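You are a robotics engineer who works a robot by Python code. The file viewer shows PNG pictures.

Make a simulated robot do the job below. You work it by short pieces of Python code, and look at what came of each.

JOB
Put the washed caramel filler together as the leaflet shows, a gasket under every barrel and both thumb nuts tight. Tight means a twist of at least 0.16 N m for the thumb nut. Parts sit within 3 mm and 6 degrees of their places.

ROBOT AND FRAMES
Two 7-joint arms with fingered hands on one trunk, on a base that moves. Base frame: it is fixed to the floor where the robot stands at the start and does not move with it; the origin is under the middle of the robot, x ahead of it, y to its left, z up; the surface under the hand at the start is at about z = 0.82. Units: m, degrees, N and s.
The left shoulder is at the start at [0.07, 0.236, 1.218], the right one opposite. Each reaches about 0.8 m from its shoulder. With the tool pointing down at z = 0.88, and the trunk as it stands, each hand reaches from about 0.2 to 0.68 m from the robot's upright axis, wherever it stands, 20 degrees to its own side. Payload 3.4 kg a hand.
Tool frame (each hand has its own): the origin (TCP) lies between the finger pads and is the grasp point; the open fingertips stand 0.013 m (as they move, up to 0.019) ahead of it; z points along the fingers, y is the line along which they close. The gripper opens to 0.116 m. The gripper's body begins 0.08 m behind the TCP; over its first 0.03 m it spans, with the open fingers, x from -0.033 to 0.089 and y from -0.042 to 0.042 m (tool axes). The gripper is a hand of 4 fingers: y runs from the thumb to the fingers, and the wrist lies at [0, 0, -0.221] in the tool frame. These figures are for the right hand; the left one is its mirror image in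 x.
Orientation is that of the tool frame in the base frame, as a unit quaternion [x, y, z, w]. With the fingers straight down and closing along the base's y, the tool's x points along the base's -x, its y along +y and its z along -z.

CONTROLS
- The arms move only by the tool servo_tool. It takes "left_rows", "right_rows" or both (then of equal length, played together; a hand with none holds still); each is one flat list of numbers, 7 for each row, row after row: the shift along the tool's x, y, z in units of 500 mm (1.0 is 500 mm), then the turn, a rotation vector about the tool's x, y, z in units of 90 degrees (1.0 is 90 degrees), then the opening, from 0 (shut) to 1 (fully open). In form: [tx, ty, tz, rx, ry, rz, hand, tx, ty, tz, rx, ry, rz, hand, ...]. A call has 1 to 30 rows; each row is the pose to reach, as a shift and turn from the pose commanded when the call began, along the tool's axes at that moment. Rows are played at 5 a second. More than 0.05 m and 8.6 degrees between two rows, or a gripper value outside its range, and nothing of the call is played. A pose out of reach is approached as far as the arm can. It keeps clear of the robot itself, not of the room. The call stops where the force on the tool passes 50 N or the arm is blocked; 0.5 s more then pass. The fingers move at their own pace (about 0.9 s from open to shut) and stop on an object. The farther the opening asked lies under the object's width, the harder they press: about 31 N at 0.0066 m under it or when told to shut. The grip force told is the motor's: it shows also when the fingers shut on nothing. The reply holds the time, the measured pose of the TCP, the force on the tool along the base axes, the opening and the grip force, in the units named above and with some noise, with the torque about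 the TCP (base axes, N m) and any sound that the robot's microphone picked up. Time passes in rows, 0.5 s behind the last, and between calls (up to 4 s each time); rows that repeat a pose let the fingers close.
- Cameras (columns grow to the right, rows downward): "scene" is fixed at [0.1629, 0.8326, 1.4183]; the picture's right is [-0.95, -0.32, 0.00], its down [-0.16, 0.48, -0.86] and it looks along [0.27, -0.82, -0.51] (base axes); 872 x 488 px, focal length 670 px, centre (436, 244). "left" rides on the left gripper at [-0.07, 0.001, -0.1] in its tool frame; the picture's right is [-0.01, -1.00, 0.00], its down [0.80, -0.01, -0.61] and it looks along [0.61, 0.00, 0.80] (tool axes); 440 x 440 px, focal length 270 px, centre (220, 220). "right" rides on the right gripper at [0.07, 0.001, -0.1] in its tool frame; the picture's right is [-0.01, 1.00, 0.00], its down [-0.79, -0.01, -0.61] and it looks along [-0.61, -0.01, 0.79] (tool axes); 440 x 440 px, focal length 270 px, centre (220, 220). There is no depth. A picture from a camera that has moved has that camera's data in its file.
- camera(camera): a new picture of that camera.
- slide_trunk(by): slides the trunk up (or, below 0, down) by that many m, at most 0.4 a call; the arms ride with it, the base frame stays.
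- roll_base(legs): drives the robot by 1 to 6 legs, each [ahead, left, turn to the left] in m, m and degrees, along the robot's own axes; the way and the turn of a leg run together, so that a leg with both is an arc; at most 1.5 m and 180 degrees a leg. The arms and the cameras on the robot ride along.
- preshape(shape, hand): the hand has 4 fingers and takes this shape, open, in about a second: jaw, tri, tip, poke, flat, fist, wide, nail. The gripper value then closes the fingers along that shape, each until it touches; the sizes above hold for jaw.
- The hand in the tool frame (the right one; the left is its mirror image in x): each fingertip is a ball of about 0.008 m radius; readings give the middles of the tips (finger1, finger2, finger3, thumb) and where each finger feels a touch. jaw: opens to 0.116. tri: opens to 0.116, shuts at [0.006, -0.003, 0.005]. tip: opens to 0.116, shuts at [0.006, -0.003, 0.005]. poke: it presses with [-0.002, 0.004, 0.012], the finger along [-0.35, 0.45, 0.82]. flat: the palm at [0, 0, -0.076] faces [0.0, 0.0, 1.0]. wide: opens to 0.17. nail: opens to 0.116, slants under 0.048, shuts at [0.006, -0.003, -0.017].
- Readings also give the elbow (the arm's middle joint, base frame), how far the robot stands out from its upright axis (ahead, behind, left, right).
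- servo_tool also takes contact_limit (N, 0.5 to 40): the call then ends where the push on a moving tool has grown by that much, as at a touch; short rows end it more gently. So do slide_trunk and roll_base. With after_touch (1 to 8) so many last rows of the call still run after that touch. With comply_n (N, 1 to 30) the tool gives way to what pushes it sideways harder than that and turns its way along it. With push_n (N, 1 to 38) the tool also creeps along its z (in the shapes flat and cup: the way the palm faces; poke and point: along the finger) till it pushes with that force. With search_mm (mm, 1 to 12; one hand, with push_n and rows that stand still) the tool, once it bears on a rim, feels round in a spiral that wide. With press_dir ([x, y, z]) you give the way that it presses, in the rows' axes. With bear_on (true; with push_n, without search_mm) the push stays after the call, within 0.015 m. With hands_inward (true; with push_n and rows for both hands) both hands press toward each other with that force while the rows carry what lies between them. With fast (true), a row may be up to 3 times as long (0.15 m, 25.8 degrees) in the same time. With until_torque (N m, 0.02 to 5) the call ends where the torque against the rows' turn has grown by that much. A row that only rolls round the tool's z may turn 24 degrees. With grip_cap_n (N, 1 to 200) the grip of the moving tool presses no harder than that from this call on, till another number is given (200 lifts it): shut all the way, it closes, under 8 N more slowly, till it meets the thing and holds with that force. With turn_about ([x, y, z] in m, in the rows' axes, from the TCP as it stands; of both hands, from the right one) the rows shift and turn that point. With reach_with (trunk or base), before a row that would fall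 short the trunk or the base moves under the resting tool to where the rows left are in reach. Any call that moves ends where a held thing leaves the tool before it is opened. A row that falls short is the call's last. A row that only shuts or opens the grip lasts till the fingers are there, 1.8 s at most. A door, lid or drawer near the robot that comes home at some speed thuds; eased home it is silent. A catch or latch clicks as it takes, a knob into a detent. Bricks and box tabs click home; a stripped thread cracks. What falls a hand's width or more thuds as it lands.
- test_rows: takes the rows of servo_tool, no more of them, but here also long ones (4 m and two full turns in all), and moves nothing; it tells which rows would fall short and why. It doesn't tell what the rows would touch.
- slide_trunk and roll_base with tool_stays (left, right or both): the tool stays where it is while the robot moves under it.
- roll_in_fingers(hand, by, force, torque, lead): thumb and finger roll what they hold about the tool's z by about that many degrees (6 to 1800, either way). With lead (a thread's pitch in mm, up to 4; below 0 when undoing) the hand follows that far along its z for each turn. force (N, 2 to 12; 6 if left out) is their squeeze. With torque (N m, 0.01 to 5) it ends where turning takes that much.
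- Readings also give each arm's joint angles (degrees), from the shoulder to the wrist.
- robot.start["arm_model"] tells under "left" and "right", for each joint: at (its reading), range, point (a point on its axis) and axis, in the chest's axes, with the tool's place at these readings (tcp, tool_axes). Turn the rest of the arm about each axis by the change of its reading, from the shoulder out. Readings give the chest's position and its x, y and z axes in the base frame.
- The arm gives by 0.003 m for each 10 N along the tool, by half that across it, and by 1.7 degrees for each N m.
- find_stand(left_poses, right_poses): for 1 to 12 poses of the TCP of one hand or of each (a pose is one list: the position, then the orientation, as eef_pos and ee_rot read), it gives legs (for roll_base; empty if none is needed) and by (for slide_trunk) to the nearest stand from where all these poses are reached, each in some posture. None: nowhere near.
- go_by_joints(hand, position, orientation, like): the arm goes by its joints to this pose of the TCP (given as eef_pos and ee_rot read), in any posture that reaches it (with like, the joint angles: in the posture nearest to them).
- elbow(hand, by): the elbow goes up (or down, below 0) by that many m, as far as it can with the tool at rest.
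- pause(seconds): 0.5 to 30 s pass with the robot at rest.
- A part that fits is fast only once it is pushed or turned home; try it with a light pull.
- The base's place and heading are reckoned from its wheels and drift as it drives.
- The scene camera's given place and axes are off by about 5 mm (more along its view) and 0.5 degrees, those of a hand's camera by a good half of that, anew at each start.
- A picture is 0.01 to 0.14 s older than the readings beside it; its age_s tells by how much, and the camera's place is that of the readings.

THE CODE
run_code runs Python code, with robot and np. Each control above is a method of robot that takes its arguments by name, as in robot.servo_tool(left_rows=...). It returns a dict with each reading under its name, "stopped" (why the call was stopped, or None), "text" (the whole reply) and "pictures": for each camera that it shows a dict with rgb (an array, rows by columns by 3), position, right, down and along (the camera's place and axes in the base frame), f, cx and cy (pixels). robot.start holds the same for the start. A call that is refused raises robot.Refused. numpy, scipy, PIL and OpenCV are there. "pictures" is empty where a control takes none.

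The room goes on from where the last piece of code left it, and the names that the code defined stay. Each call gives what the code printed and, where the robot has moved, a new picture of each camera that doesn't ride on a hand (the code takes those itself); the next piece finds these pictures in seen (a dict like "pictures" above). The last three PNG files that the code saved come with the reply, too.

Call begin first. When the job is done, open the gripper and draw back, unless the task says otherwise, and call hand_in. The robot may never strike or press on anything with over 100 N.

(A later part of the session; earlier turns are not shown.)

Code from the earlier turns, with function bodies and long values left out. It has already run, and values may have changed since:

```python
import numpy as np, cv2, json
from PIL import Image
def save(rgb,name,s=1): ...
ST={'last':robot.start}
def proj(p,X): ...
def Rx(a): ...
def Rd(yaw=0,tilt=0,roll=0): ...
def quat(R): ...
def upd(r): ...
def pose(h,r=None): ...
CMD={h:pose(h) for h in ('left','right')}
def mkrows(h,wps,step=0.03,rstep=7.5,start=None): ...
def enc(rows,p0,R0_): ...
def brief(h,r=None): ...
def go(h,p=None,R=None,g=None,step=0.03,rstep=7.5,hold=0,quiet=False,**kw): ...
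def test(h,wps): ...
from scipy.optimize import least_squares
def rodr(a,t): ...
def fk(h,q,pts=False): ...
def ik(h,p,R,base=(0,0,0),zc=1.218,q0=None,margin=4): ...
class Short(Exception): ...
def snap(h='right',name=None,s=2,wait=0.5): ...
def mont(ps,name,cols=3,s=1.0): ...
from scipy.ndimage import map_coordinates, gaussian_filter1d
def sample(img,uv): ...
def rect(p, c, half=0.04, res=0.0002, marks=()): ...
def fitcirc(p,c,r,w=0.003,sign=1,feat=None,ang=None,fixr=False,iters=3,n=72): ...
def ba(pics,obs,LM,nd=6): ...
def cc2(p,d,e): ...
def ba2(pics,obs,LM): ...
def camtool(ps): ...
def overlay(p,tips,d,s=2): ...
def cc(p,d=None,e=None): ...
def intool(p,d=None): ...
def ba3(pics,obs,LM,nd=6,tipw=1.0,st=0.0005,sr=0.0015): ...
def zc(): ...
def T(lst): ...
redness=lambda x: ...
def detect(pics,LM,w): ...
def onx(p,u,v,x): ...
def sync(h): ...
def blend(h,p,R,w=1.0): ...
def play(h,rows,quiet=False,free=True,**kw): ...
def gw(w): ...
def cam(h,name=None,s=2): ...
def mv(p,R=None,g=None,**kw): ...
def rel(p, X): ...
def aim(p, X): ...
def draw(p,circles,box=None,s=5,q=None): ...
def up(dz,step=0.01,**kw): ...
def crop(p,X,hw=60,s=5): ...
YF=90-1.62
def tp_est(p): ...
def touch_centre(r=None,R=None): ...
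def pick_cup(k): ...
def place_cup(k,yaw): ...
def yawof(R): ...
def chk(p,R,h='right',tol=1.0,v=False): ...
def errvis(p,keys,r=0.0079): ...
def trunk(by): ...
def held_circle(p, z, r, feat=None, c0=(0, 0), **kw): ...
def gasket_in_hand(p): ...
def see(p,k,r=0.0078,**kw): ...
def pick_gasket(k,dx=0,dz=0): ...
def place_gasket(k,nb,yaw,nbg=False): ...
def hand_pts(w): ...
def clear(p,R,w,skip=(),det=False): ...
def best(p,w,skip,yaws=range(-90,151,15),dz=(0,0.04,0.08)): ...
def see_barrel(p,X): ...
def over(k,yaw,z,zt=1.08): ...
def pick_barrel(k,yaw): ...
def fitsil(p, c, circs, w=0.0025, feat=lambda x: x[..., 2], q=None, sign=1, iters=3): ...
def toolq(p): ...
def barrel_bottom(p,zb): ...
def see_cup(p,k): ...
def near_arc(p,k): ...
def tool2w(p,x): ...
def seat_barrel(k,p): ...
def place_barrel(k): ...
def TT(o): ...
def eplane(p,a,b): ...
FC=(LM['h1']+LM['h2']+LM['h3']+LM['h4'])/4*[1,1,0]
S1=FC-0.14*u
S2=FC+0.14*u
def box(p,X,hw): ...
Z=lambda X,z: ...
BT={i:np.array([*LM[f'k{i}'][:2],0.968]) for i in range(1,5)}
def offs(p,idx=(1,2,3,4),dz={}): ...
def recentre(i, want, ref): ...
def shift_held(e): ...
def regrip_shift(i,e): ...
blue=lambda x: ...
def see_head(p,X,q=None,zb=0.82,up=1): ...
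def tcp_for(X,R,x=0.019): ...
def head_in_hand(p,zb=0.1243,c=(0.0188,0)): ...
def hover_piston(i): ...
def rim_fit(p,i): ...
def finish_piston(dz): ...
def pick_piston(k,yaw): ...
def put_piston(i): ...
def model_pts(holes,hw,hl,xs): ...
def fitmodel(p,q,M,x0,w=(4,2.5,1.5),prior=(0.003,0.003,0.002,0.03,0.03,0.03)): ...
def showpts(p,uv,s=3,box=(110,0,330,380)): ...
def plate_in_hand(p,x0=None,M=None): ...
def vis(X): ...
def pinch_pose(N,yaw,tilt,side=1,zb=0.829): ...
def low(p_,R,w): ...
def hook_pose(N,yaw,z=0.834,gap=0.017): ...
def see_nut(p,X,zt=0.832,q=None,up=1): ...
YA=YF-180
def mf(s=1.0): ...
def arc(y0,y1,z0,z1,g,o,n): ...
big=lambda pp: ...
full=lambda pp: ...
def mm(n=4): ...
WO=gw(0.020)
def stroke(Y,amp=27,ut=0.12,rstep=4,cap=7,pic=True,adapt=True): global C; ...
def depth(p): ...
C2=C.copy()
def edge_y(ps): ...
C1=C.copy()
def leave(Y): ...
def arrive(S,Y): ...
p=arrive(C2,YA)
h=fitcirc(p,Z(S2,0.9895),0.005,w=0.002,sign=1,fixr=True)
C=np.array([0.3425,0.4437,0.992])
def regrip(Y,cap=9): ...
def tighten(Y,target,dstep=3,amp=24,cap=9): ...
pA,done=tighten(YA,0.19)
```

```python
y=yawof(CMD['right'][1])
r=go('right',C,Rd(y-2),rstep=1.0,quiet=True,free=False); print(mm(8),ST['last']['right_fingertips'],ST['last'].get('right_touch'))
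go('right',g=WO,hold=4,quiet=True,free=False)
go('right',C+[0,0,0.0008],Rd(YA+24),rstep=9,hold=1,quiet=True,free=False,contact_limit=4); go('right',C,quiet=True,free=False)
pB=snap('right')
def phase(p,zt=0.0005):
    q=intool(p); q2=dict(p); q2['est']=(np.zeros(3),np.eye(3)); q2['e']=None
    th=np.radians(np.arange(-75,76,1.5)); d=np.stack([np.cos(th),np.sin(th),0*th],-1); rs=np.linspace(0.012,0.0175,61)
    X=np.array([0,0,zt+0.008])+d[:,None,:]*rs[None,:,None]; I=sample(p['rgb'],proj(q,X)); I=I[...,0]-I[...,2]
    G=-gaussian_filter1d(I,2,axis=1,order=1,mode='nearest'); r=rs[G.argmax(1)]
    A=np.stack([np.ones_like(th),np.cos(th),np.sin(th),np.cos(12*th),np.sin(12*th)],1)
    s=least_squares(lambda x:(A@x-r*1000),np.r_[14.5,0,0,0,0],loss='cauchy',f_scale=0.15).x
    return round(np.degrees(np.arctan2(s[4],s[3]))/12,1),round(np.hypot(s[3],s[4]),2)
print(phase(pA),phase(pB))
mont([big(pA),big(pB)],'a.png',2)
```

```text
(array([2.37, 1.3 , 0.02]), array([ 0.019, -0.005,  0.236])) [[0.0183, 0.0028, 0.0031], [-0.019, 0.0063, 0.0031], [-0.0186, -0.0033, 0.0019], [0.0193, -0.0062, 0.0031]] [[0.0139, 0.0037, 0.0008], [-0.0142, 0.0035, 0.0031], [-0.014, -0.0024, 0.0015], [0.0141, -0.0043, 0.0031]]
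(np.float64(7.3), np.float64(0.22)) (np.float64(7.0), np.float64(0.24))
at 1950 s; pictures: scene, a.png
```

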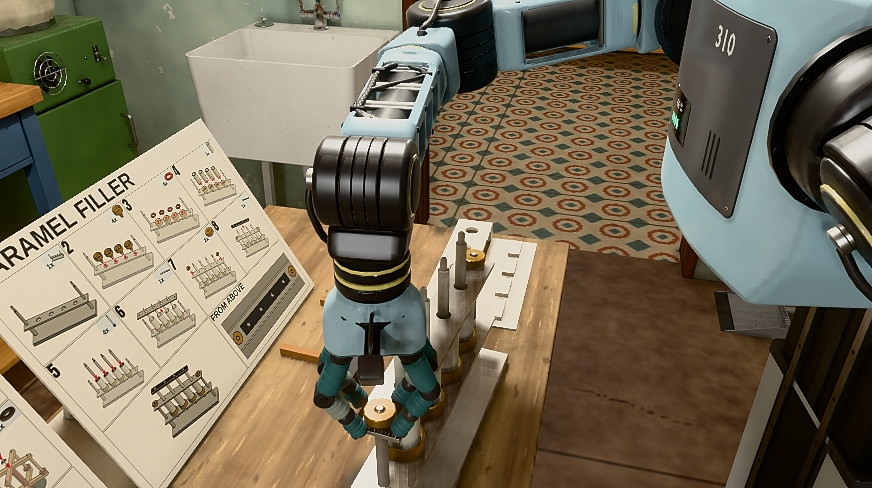

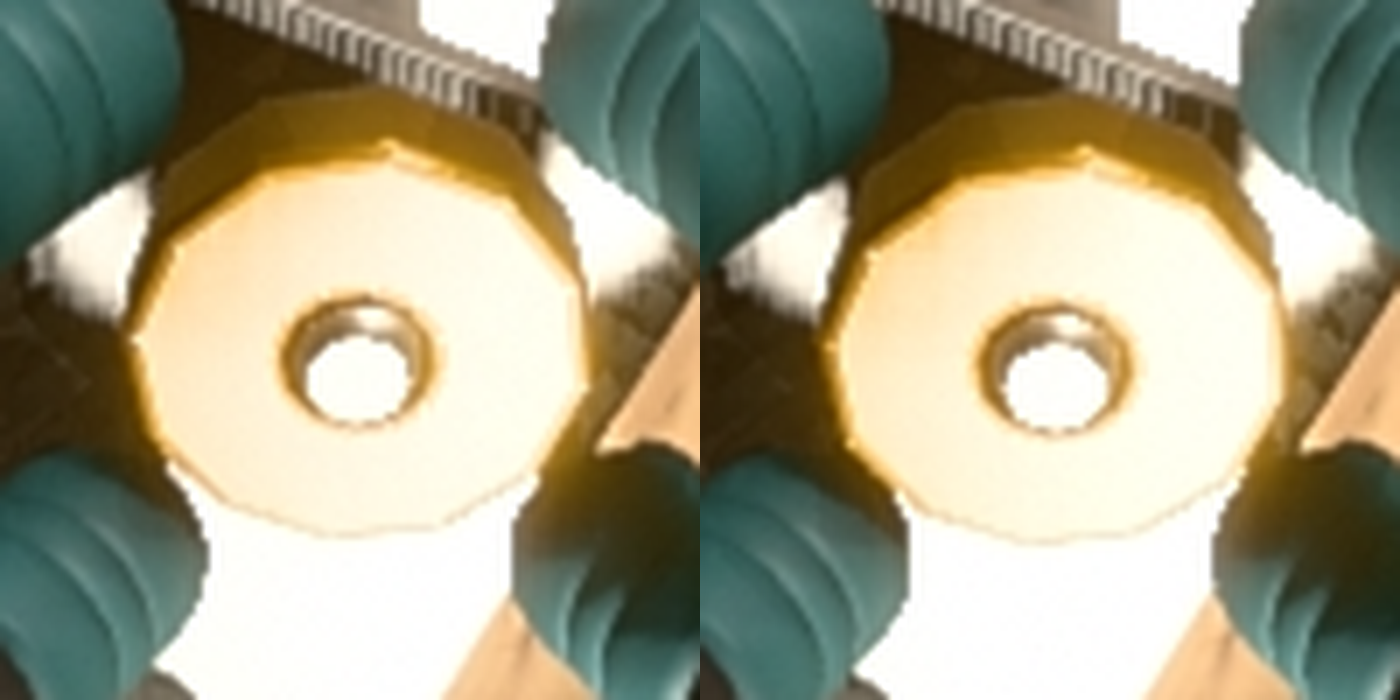

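```python
C2=C.copy()
leave(YA)
mv(Z(FC,1.10),Rd(0),step=0.02,quiet=True)
p=arrive(C1,YF)
print(aim(p,fitcirc(p,Z(S1,0.9865),0.0145,w=0.002,sign=-1,feat=lambda x:x[...,0]-x[...,2],ang=(0,180),fixr=True)['c']),C1)
C=Z(C1,0.992)
go('right',C,step=0.003,contact_limit=2,quiet=True)
r=go('right',Z(C,0.982),step=0.0006,contact_limit=1.5,quiet=True)
C[2]=CMD['right'][0][2]+0.0012; print(C)
go('right',C,quiet=True)
go('right',C,Rd(YF+15),g=WO,hold=2,quiet=True,free=False)
pA=snap('right'); print(phase(pA),mm(4))
mont([big(p),big(pA)],'a.png',2)
```

```text
[0.3347 0.1658 0.9867] [0.3351 0.1651 0.9878]
r t=1971 p=[0.3343 0.1645 0.9873] yaw=88.1 z=[ 0.001 -0.001 -1.   ] F=[0.0, -0.2, 2.5] M=[0.0, 0.0, 0.0] w=0.0244 f=0.1 stop=stopped in row 10 (right hand): the force on the tool changed by as much as was asked; the commanded pose now lies on the row's line, as far along as the tool got
[0.3351 0.1651 0.9885]
(np.float64(-1.9), np.float64(0.18)) (array([-0.18, -0.15, -0.07]), array([ 0.005, -0.01 , -0.008]))
at 1975 s; pictures: scene, a.png
```

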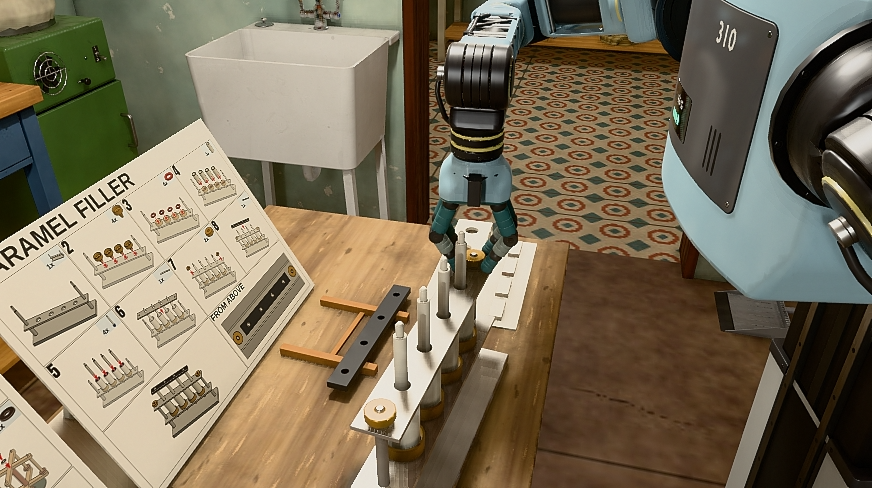

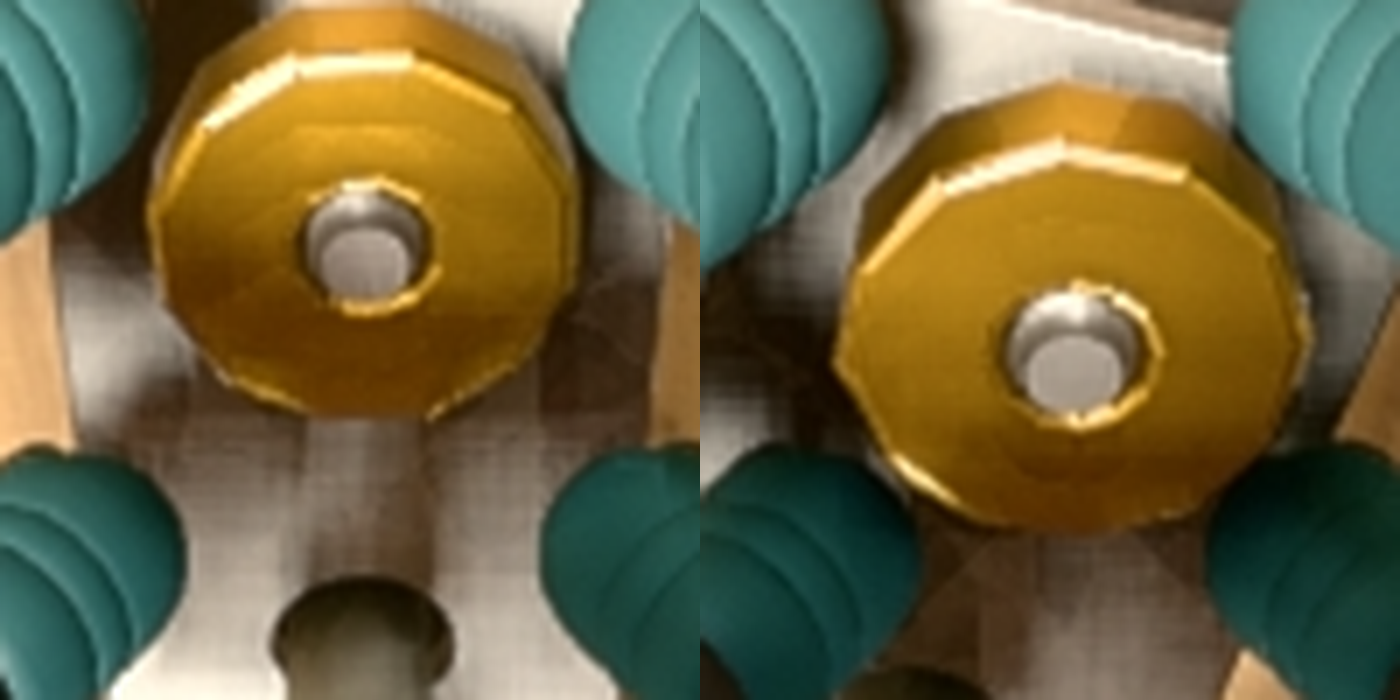

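```python
C[0]-=0.0005; go('right',C,quiet=True,free=False)
go('right',g=0,hold=5,grip_cap_n=9,quiet=True,free=False); print('closed',mm(4))
y=YF+15; ims=[]
while y>YF-20:
    y-=2.5
    r=go('right',C,Rd(y),rstep=1.0,quiet=True,free=False); f,m=mm(6); tips=np.array(ST['last']['right_fingertips']); pp=cam('right'); ims.append(np.array(Image.fromarray(pp['rgb']).crop((170,150,270,250)).resize((450,450),Image.LANCZOS)))
    print(f"{YF+15-y:.1f} deg F={f} M={m} shear={1000*(tips[0,1]+tips[3,1]-tips[1,1]-tips[2,1])/4:.1f} n={touch_centre()[0]}")
    if m[2]>=0.23: break
print(mm(8))
go('right',g=WO,hold=4,quiet=True,free=False)
go('right',C+[0,0,0.0008],Rd(YF+15),rstep=9,hold=1,quiet=True,free=False,contact_limit=4); go('right',C,quiet=True,free=False)
pB=snap('right'); print(phase(pA),phase(pB))
mont([big(pA),big(pB)],'a.png',2); mont(ims[:12],'b.png',3)
```

```text
closed (array([ 0.06, -1.14, -0.3 ]), array([-0.025,  0.003,  0.002]))
2.5 deg F=[-0.31 -0.36 -0.13] M=[0.017 0.018 0.002] shear=0.5 n=4
5.0 deg F=[-0.19 -0.44  0.  ] M=[0.    0.015 0.022] shear=0.4 n=4
7.5 deg F=[ 0.27 -0.47  0.03] M=[-0.013 -0.     0.02 ] shear=0.4 n=4
10.0 deg F=[-0.71  1.55 -0.06] M=[0.047 0.02  0.035] shear=1.0 n=4
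12.5 deg F=[-1.33 -1.12  0.06] M=[0.012 0.018 0.062] shear=0.8 n=4
15.0 deg F=[-1.12 -1.28 -0.09] M=[0.018 0.015 0.112] shear=0.1 n=4
17.5 deg F=[-0.56 -2.91 -0.06] M=[-0.03   0.007  0.143] shear=0.2 n=4
20.0 deg F=[-1.28 -1.03 -0.1 ] M=[-0.04   0.013  0.138] shear=-0.7 n=4
22.5 deg F=[-0.67 -0.8   0.11] M=[-0.07  -0.045  0.343] shear=-1.6 n=3
(array([-0.5 , -0.92,  0.05]), array([-0.074, -0.048,  0.35 ]))
(np.float64(-1.9), np.float64(0.18)) (np.float64(-6.5), np.float64(0.21))
at 2023 s; pictures: scene, a.png, b.png
```

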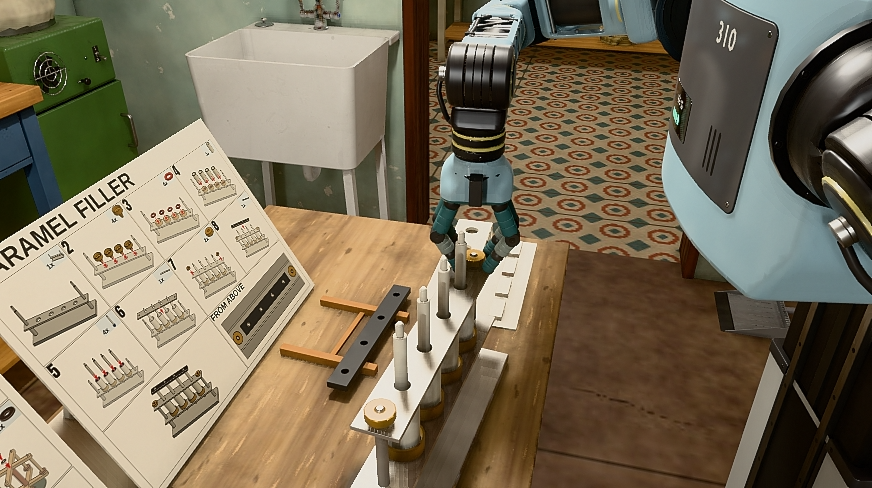

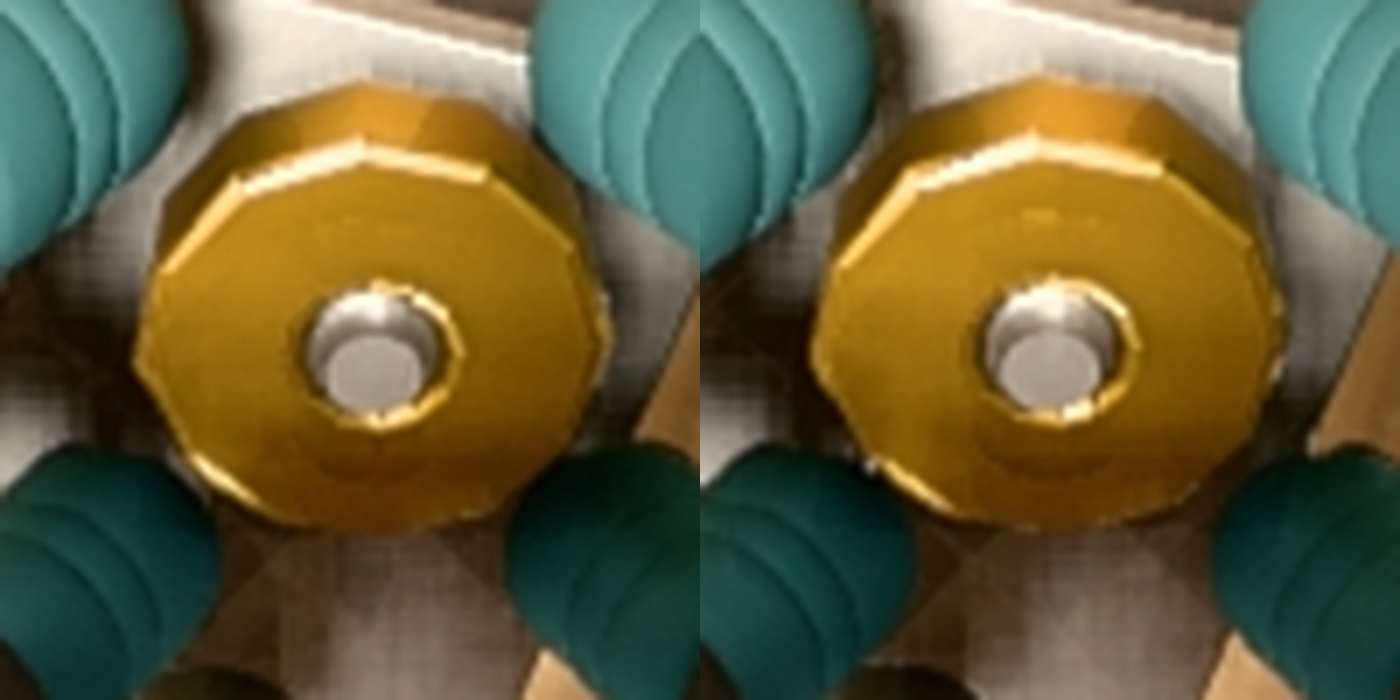

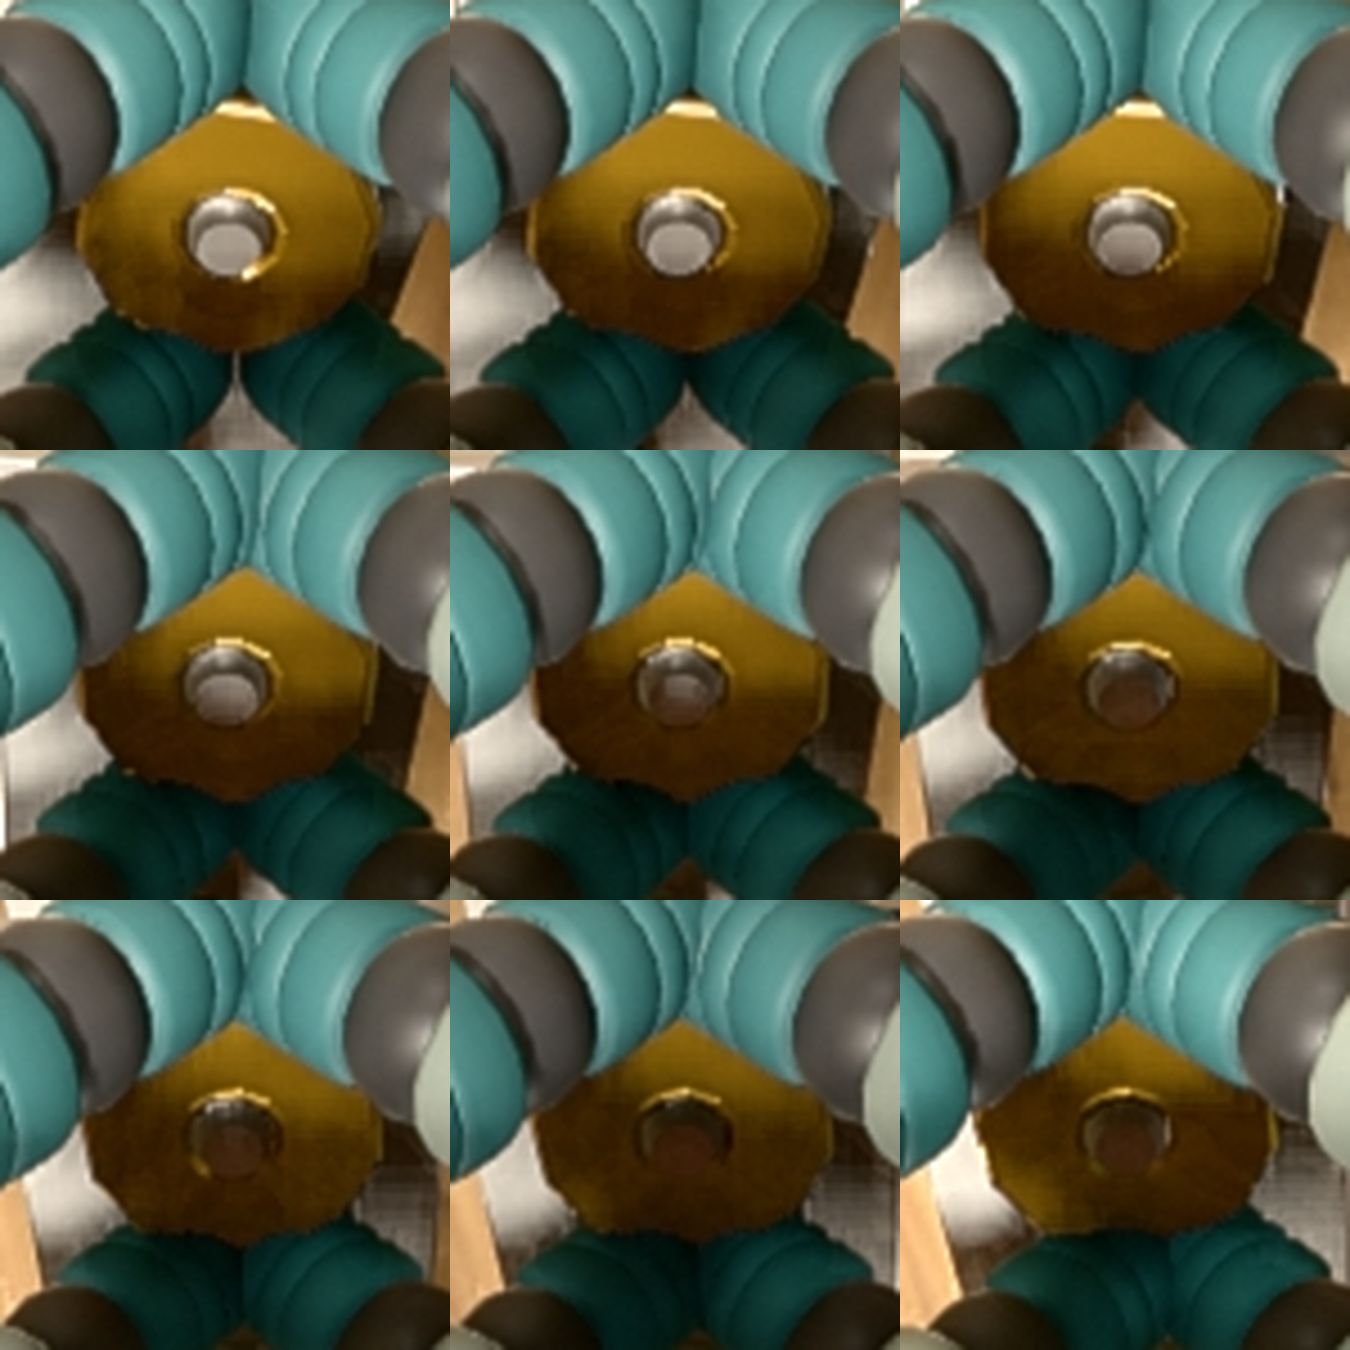

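```python
C1=C.copy()
leave(YF)
mv(Z(FC,1.10),Rd(0),step=0.02,quiet=True)
p=arrive(C2,YA)
C=Z(C2,0.992)
go('right',C,step=0.003,contact_limit=2,quiet=True)
r=go('right',Z(C,0.982),step=0.0006,contact_limit=1.5,quiet=True)
C[2]=CMD['right'][0][2]+0.0012; print(C)
go('right',C,quiet=True)
go('right',C,Rd(YA+15),g=WO,hold=2,quiet=True,free=False)
pA=snap('right'); print(phase(pA),mm(4),depth(pA))
save(big(pA),'a.png',1)
```

```text
r t=2044 p=[0.3427 0.4441 0.9867] yaw=-91.6 z=[ 0.004  0.004 -1.   ] F=[0.3, 0.0, 0.4] M=[0.01, -0.04, 0.02] w=0.025 f=0.1 stop=stopped in row 13 (right hand): the force on the tool changed by as much as was asked; the commanded pose now lies on the row's line, as far along as the tool got
[0.3424 0.4441 0.9879]
(np.float64(-1.2), np.float64(0.27)) (array([-0.02,  0.02, -0.04]), array([-0.   ,  0.   , -0.012])) (array([-0.98, -0.01]), array([ 1.26, -0.07]), 1.0, 0.9722222222222222)
at 2048 s; pictures: scene, a.png
```

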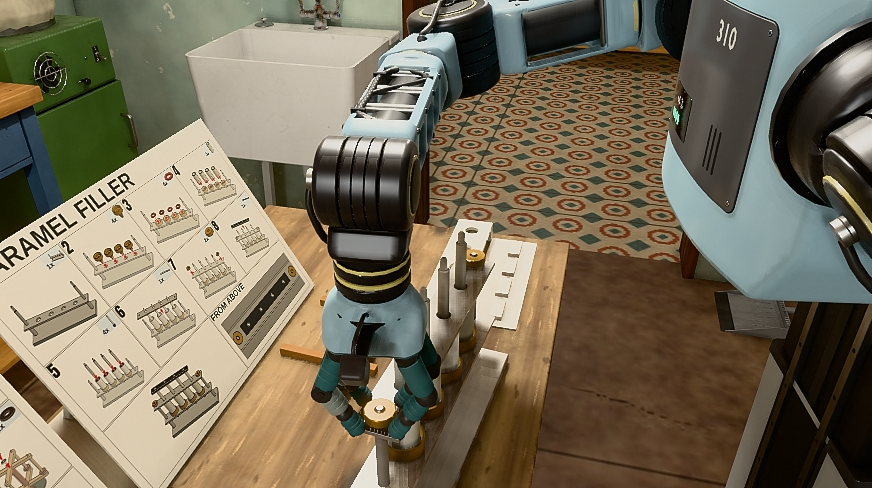

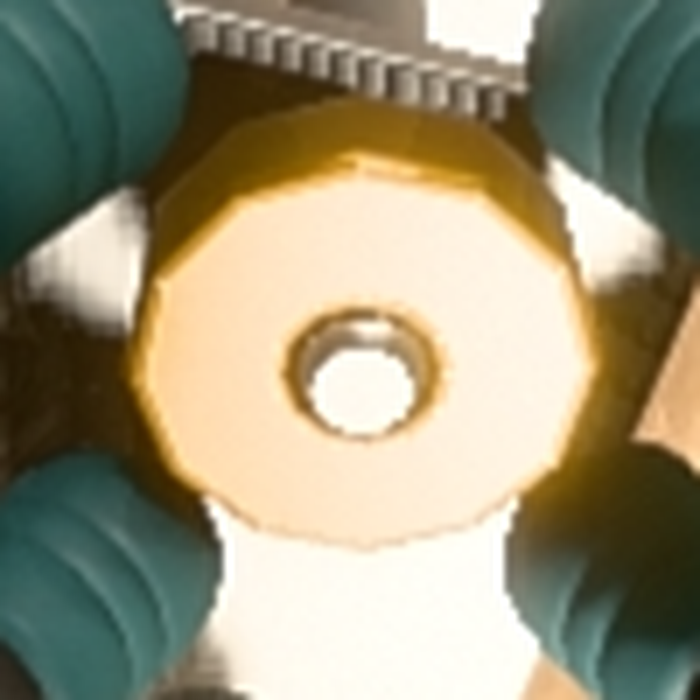

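```python
go('right',g=0,hold=5,grip_cap_n=9,quiet=True,free=False); print('closed',mm(4))
y=YA+15
while y>YA-22:
    y-=2
    r=go('right',C,Rd(y),rstep=1.0,quiet=True,free=False); f,m=mm(6); tips=np.array(ST['last']['right_fingertips'])
    print(f"{YA+15-y:.1f} deg F={f} M={m} shear={1000*(tips[0,1]+tips[3,1]-tips[1,1]-tips[2,1])/4:.1f} n={touch_centre()[0]}")
    if m[2]>=0.24: break
print(mm(8),ST['last'].get('right_touch'))
go('right',g=WO,hold=4,quiet=True,free=False)
go('right',C+[0,0,0.0008],Rd(YA+15),rstep=9,hold=1,quiet=True,free=False,contact_limit=4); go('right',C,quiet=True,free=False)
pB=snap('right'); print(phase(pA),phase(pB),depth(pB))
mont([big(pA),big(pB)],'a.png',2)
```

```text
closed (array([ 1.22,  2.  , -0.12]), array([-0.01 , -0.   , -0.018]))
2.0 deg F=[ 2.5   1.17 -0.01] M=[ 0.012 -0.013  0.033] shear=0.3 n=4
4.0 deg F=[ 2.71  1.22 -0.1 ] M=[ 0.015 -0.002  0.093] shear=0.0 n=4
6.0 deg F=[ 2.75  1.16 -0.08] M=[ 0.    -0.007  0.127] shear=-0.3 n=4
8.0 deg F=[ 2.64  0.98 -0.01] M=[ 0.008 -0.003  0.163] shear=-0.6 n=4
10.0 deg F=[ 2.55 -1.36 -0.25] M=[-0.008 -0.01   0.16 ] shear=-1.3 n=4
12.0 deg F=[2.27 0.98 0.01] M=[ 0.042 -0.022  0.225] shear=-1.6 n=4
14.0 deg F=[ 2.19  0.5  -2.03] M=[ 0.062 -0.017  0.272] shear=-1.5 n=4
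(array([ 2.09,  0.74, -1.58]), array([ 0.05 , -0.019,  0.264])) [[0.0146, 0.0039, 0.0029], [-0.0138, 0.0042, 0.0044], [-0.0137, -0.0025, 0.0022], [0.0162, -0.0041, 0.0044]]
(np.float64(-1.2), np.float64(0.27)) (np.float64(0.5), np.float64(0.23)) (array([-1.02, -0.02]), array([2.24, 0.49]), 0.9861111111111112, 1.0)
at 2088 s; pictures: scene, a.png
```

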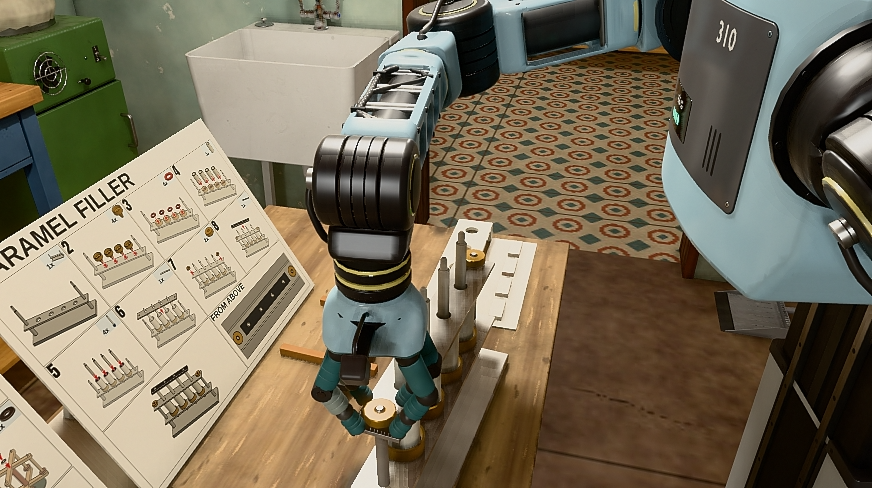

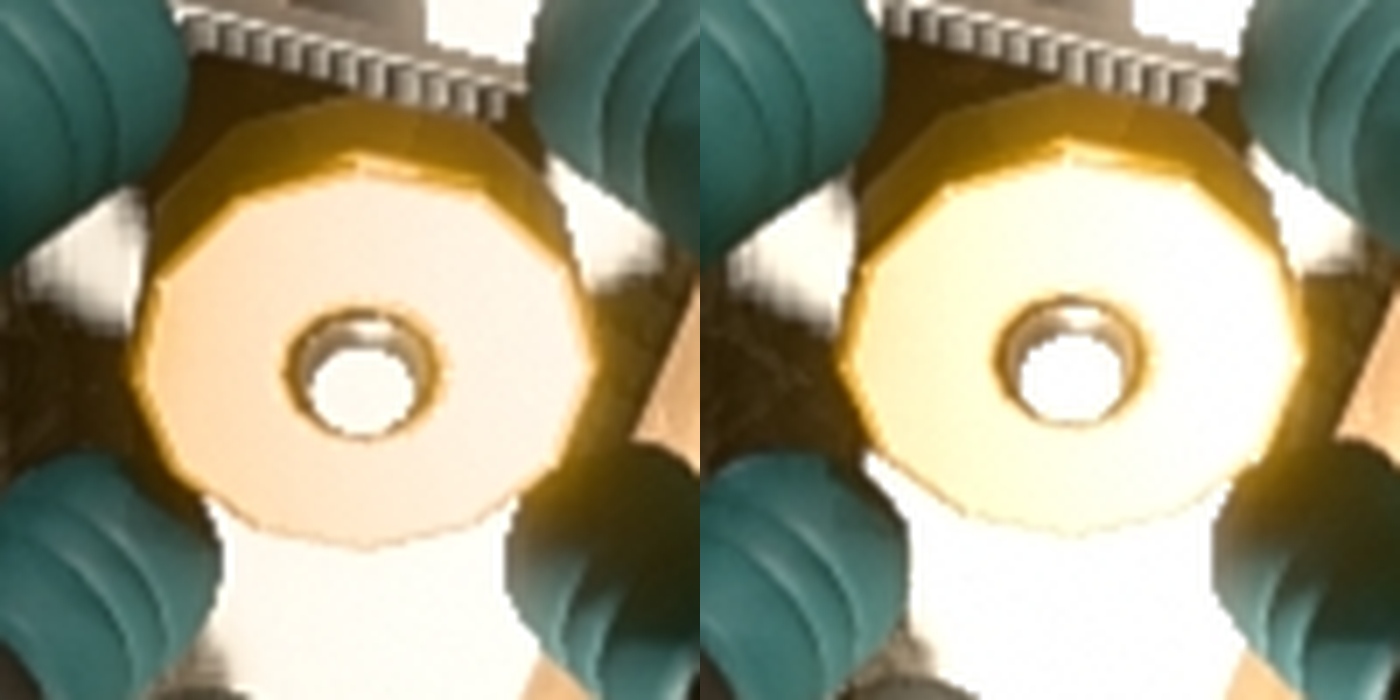

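```python
C2=C.copy()
leave(YA)
V=np.array([0.385,0.535,0.945]); Rv=Rd(-115,-20)
print(Rv[:,2],clear(V,Rv,0.116),clear(Z(V,1.0),Rv,0.116))
chk(V,Rv,v=True)
mv(Z(V,1.10),Rd(-115),g=1,step=0.025,quiet=True)
mv(Z(V,1.03),Rv,step=0.02,rstep=5,quiet=True)
mv(V,Rv,step=0.01,contact_limit=4)
p=snap('right','a.png')
save(crop(p,Z(S2,0.978),45,8),'b.png',1)
```

```text
[-0.1445 -0.31   -0.9397] (89, 'S2') (90, 'S2')
ik [0.385 0.535 0.945] [ 74. -20. -90.  46.  80. -92. 108.] 96.52
Traceback (most recent call last):
  File "code149", line 5, in <module>
    chk(V,Rv,v=True)
    ~~~^^^^^^^^^^^^^
  File "code48", line 7, in chk
    if e>tol: raise Short('ik')
              ^^^^^^^^^^^^^^^^^
Short: ik
at 2094 s; pictures: scene
```

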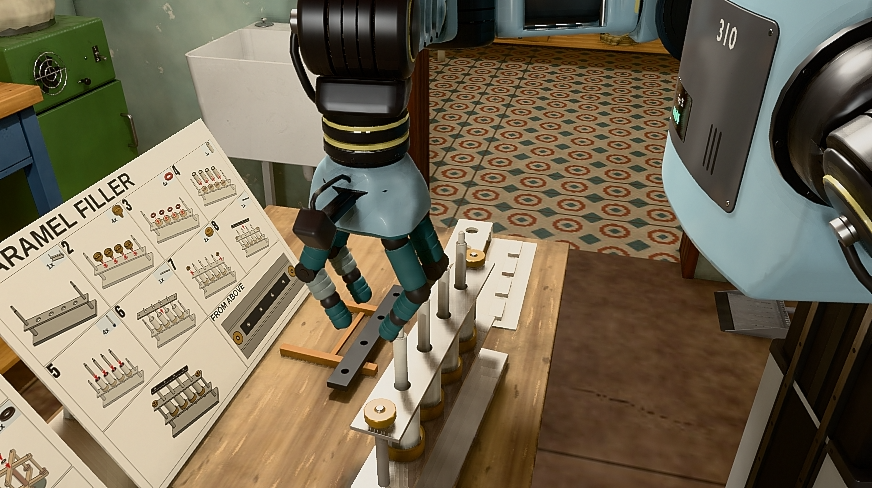

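```python
def views(S,yaws):
    for yw in yaws:
        for tl in(-25,-15,-8):
            for d in (0.09,0.12):
                R=Rd(yw,tl); ax=Rd(yw)[:,0]; V=Z(S,0.93)+ax*d
                q0=np.array(ST['last']['right_joint angles'],float); q0[6]=15-yw
                q,e=ik('right',V,R,ST['last']['robot x, y, heading'],zc(),q0=q0,margin=4)
                cm=V+R@np.array([0.07,0,-0.1]); el=np.degrees(np.arctan2(cm[2]-0.976,np.hypot(*(cm-S)[:2]) if len(S)==3 else np.hypot(*(cm[:2]-S))))
                if e<0.5: print(yw,tl,d,np.round(V,3),np.round(q),clear(V,R,0.116),round(el))
print('S2'); views(S2,(-150,-135,-60,-45,150,165))
print('S1'); views(S1,(90,110,135,160))
```

```text
S2
150 -15 0.09 [0.421 0.399 0.93 ] [  69.    5.  -86.   67.   85.  -80. -165.] (9, 'F3') 10
150 -8 0.09 [0.421 0.399 0.93 ] [  70.    4.  -88.   70.   79.  -81. -160.] (9, 'F3') 14
150 -8 0.12 [0.447 0.384 0.93 ] [  70.    6.  -86.   67.   79.  -82. -164.] (30, 'F3') 12
S1
90 -25 0.09 [0.335 0.074 0.93 ] [  67.   95. -104.  139.   76.  -43. -124.] (82, 'S1') 4
90 -25 0.12 [0.335 0.044 0.93 ] [  62.  101. -100.  138.   83.  -41. -134.] (106, 'S1') 4
110 -25 0.09 [0.366 0.08  0.93 ] [  68.   86.  -99.  127.   93.  -53. -151.] (82, 'S1') 4
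110 -25 0.12 [0.376 0.052 0.93 ] [  69.   89. -100.  124.   97.  -54. -159.] (105, 'S1') 4
110 -15 0.09 [0.366 0.08  0.93 ] [  63.   82.  -92.  131.   79.  -61. -136.] (74, 'S1') 10
110 -15 0.12 [0.376 0.052 0.93 ] [  70.   86.  -98.  129.   83.  -60. -143.] (101, 'S1') 9
110 -8 0.09 [0.366 0.08  0.93 ] [  68.   78.  -96.  133.   72.  -67. -128.] (63, 'S1') 14
110 -8 0.12 [0.376 0.052 0.93 ] [  66.   83.  -94.  132.   75.  -66. -135.] (87, 'S1') 12
135 -15 0.09 [0.399 0.101 0.93 ] [  69.   70.  -92.  119.   87.  -69. -163.] (74, 'S1') 10
135 -8 0.09 [0.399 0.101 0.93 ] [  68.   68.  -92.  123.   78.  -72. -155.] (63, 'S1') 14
135 -8 0.12 [0.42 0.08 0.93] [  71.   71.  -94.  119.   81.  -71. -161.] (87, 'S1') 12
at 2094 s; pictures: none, as the robot has not moved
```

```python
mv(Z(FC,1.10),Rd(0),step=0.02,quiet=True)
p=arrive(C1,YF)
C=Z(C1,0.992)
go('right',C,step=0.003,contact_limit=2,quiet=True)
r=go('right',Z(C,0.982),step=0.0006,contact_limit=1.5,quiet=True)
C[2]=CMD['right'][0][2]+0.0012; print(C)
go('right',C,quiet=True)
go('right',C,Rd(YF+15),g=WO,hold=2,quiet=True,free=False)
pA=snap('right'); print(mm(4))
go('right',g=0,hold=10,grip_cap_n=9,quiet=True,free=False); print('closed',mm(8))
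y=YF+15
while y>YF-12:
    y-=1.5
    r=go('right',C,Rd(y),rstep=0.5,quiet=True,free=False); f,m=mm(6); tips=np.array(ST['last']['right_fingertips'])
    print(f"{YF+15-y:.1f} deg F={f} M={m} shear={1000*(tips[0,1]+tips[3,1]-tips[1,1]-tips[2,1])/4:.1f} n={touch_centre()[0]}")
    if m[2]>=0.21: break
print(mm(8),ST['last'].get('right_touch'))
go('right',g=WO,hold=4,quiet=True,free=False)
go('right',C+[0,0,0.0008],Rd(YF+15),rstep=9,hold=1,quiet=True,free=False,contact_limit=4); go('right',C,quiet=True,free=False)
pB=snap('right')
mont([big(pA),big(pB)],'a.png',2)
```

```text
r t=2109 p=[0.3333 0.1659 0.987 ] yaw=88.2 z=[-0.001  0.004 -1.   ] F=[0.1, -0.2, 0.4] M=[-0.03, 0.0, -0.01] w=0.0237 f=0.2 stop=stopped in row 11 (right hand): the force on the tool changed by as much as was asked; the commanded pose now lies on the row's line, as far along as the tool got
[0.3346 0.1651 0.9882]
(array([-0.06, -0.05,  0.16]), array([-0.002, -0.015, -0.002]))
closed (array([ 0.21, -0.2 ,  0.03]), array([-0.019,  0.014, -0.048]))
1.5 deg F=[ 0.55 -0.14 -0.17] M=[-0.013  0.018 -0.028] shear=-0.3 n=4
3.0 deg F=[-1.25 -0.97 -0.13] M=[ 0.007  0.008 -0.003] shear=-0.2 n=4
4.5 deg F=[ 0.87 -0.17 -0.05] M=[-0.025 -0.017  0.05 ] shear=-0.2 n=3
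6.0 deg F=[ 0.55 -0.39 -0.19] M=[-0.003 -0.008  0.047] shear=-0.2 n=4
7.5 deg F=[-0.36 -0.32  0.01] M=[ 0.03  -0.025  0.007] shear=0.1 n=4
9.0 deg F=[ 0.39 -2.68  0.  ] M=[ 0.02  -0.008  0.035] shear=0.1 n=3
10.5 deg F=[ 0.52 -2.8  -0.37] M=[0.012 0.03  0.027] shear=-0.2 n=3
12.0 deg F=[-0.87 -3.23 -0.13] M=[0.022 0.01  0.055] shear=-0.2 n=3
13.5 deg F=[-2.02 -1.66 -0.4 ] M=[0.023 0.013 0.085] shear=-0.2 n=3
15.0 deg F=[-1.36 -3.43 -0.46] M=[0.02  0.008 0.102] shear=-0.1 n=3
16.5 deg F=[ 0.07 -2.68 -0.56] M=[-0.008  0.01   0.105] shear=-0.3 n=4
18.0 deg F=[ 0.49 -2.54 -0.41] M=[ 0.028 -0.002  0.123] shear=-0.3 n=4
19.5 deg F=[-0.97 -3.45 -0.17] M=[-0.007 -0.008  0.177] shear=-0.7 n=4
21.0 deg F=[ 0.1  -2.55 -0.27] M=[-0.025 -0.007  0.268] shear=-1.4 n=4
(array([ 0.26, -2.68, -0.09]), array([-0.03 , -0.016,  0.274])) [[0.0139, 0.0026, 0.0033], [-0.0138, 0.0027, 0.0038], [-0.0127, -0.0052, 0.0018], [0.0143, -0.0049, 0.0033]]
at 2186 s; pictures: scene, a.png
```

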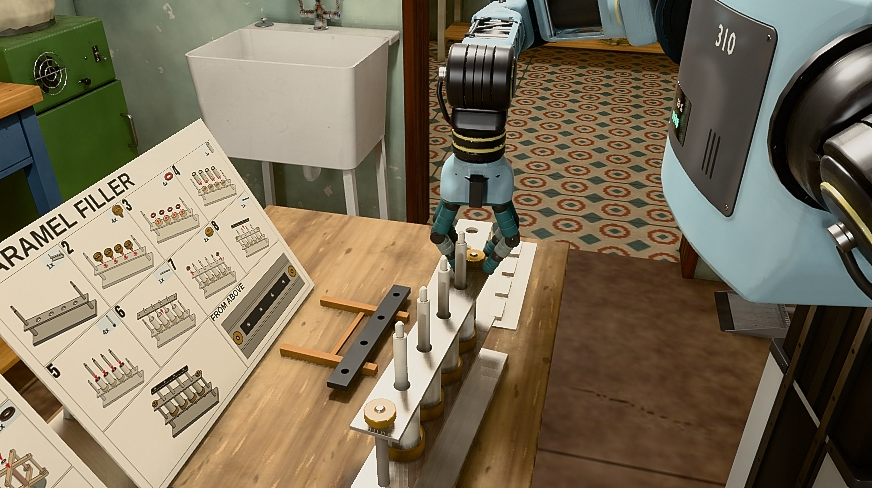

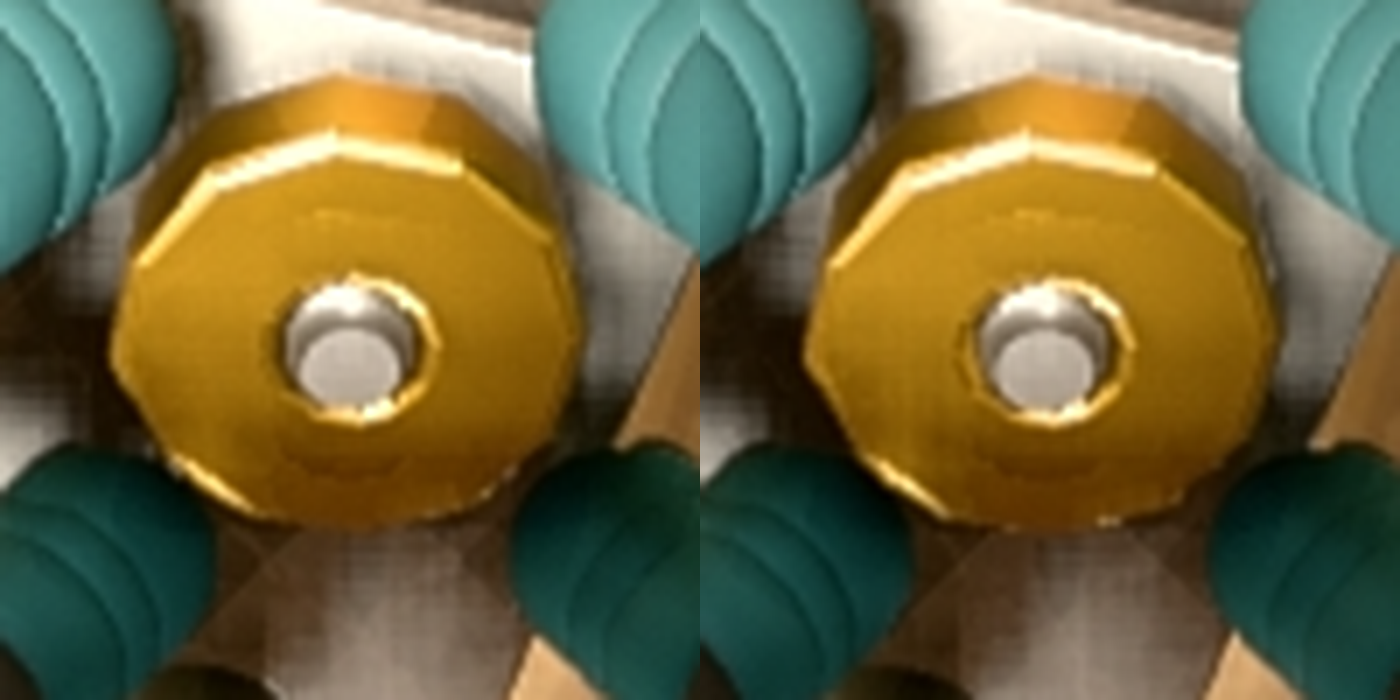

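```python
C1=C.copy()
leave(YF)
V=np.array([0.405,0.095,0.935]); Rv=Rd(130,-13)
chk(V,Rv,v=True); print(clear(V,Rv,0.116))
mv(Z(V,1.10),Rd(125),g=1,step=0.02,quiet=True)
mv(Z(V,1.04),Rv,step=0.02,rstep=5,quiet=True)
mv(V,Rv,step=0.01,contact_limit=4)
p=snap('right','a.png')
save(crop(p,Z(S1,0.978),45,8),'b.png',1)
```

```text
ik [0.405 0.095 0.935] [  62.   71.  -83.  121.   84.  -72. -157.] 0.0
(80, 'S1')
r t=2199 p=[0.4061 0.0958 0.9345] yaw=130.1 z=[-0.144  0.172 -0.975] F=[0.1, -0.4, -1.1] M=[-0.02, 0.01, -0.01] w=0.1159 f=0.1 stop=None
at 2200 s; pictures: scene, a.png, b.png
```

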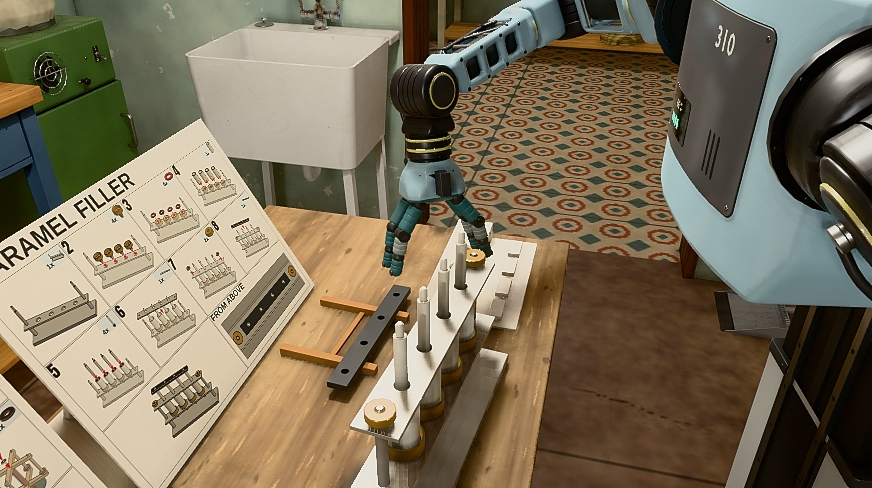

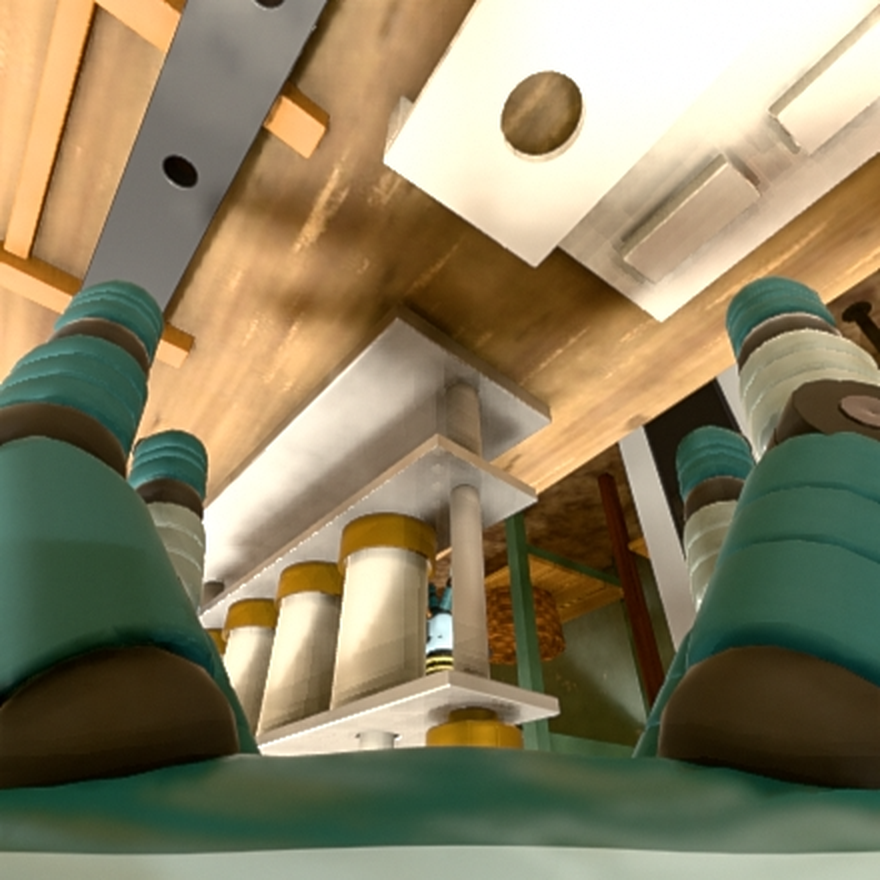

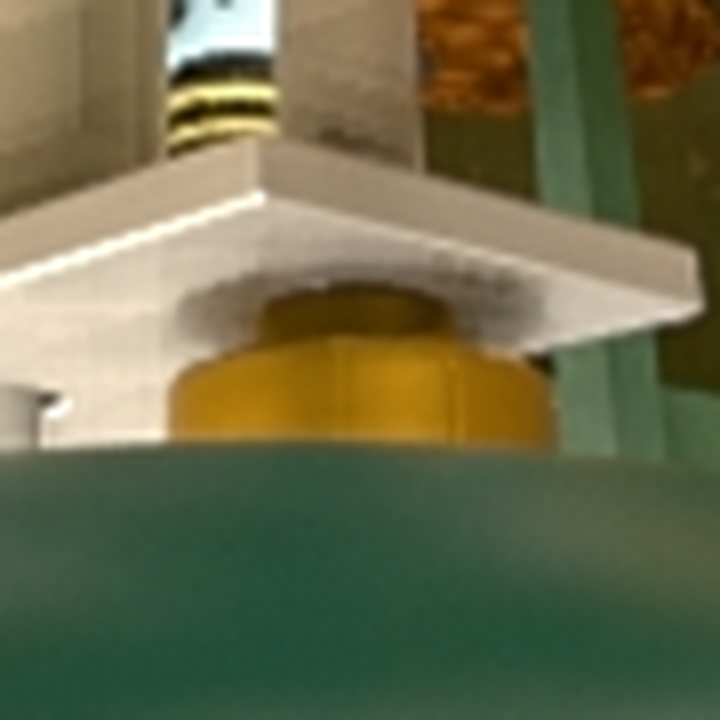

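```python
SIDE1=p
save(draw(p,[(Z(S1,0.9735),0.0075),(Z(S1,0.978),0.0147)],box(p,Z(S1,0.978),45),8),'c.png',1)
mv(Z(V,1.04),Rv,step=0.02,quiet=True)
mv(Z(V,1.10),Rd(110),step=0.02,rstep=5,quiet=True)
RP=[]
for dy in (-0.055,0.005,0.065):
    mv(Z(FC,1.09)+[0,dy,0],Rd(YF),step=0.02,quiet=True); RP.append(snap('right'))
RT0={i:Z(BT[i],1.046) for i in (1,2,3,4)}
ims=[]
for pp in RP:
    for i in (1,2,3,4):
        m=proj(cc(pp),RT0[i])
        if 20<m[1]<370: ims.append(draw(pp,[(RT0[i],0.002),(Z(RT0[i],1.033),0.0065)],box(pp,Z(RT0[i],1.04),30),6))
        else: ims.append(np.zeros((360,360,3),np.uint8))
mont(ims,'a.png',4); save(RP[1]['rgb'],'b.png',2)
```

```text
at 2210 s; pictures: scene, c.png, a.png, b.png
```

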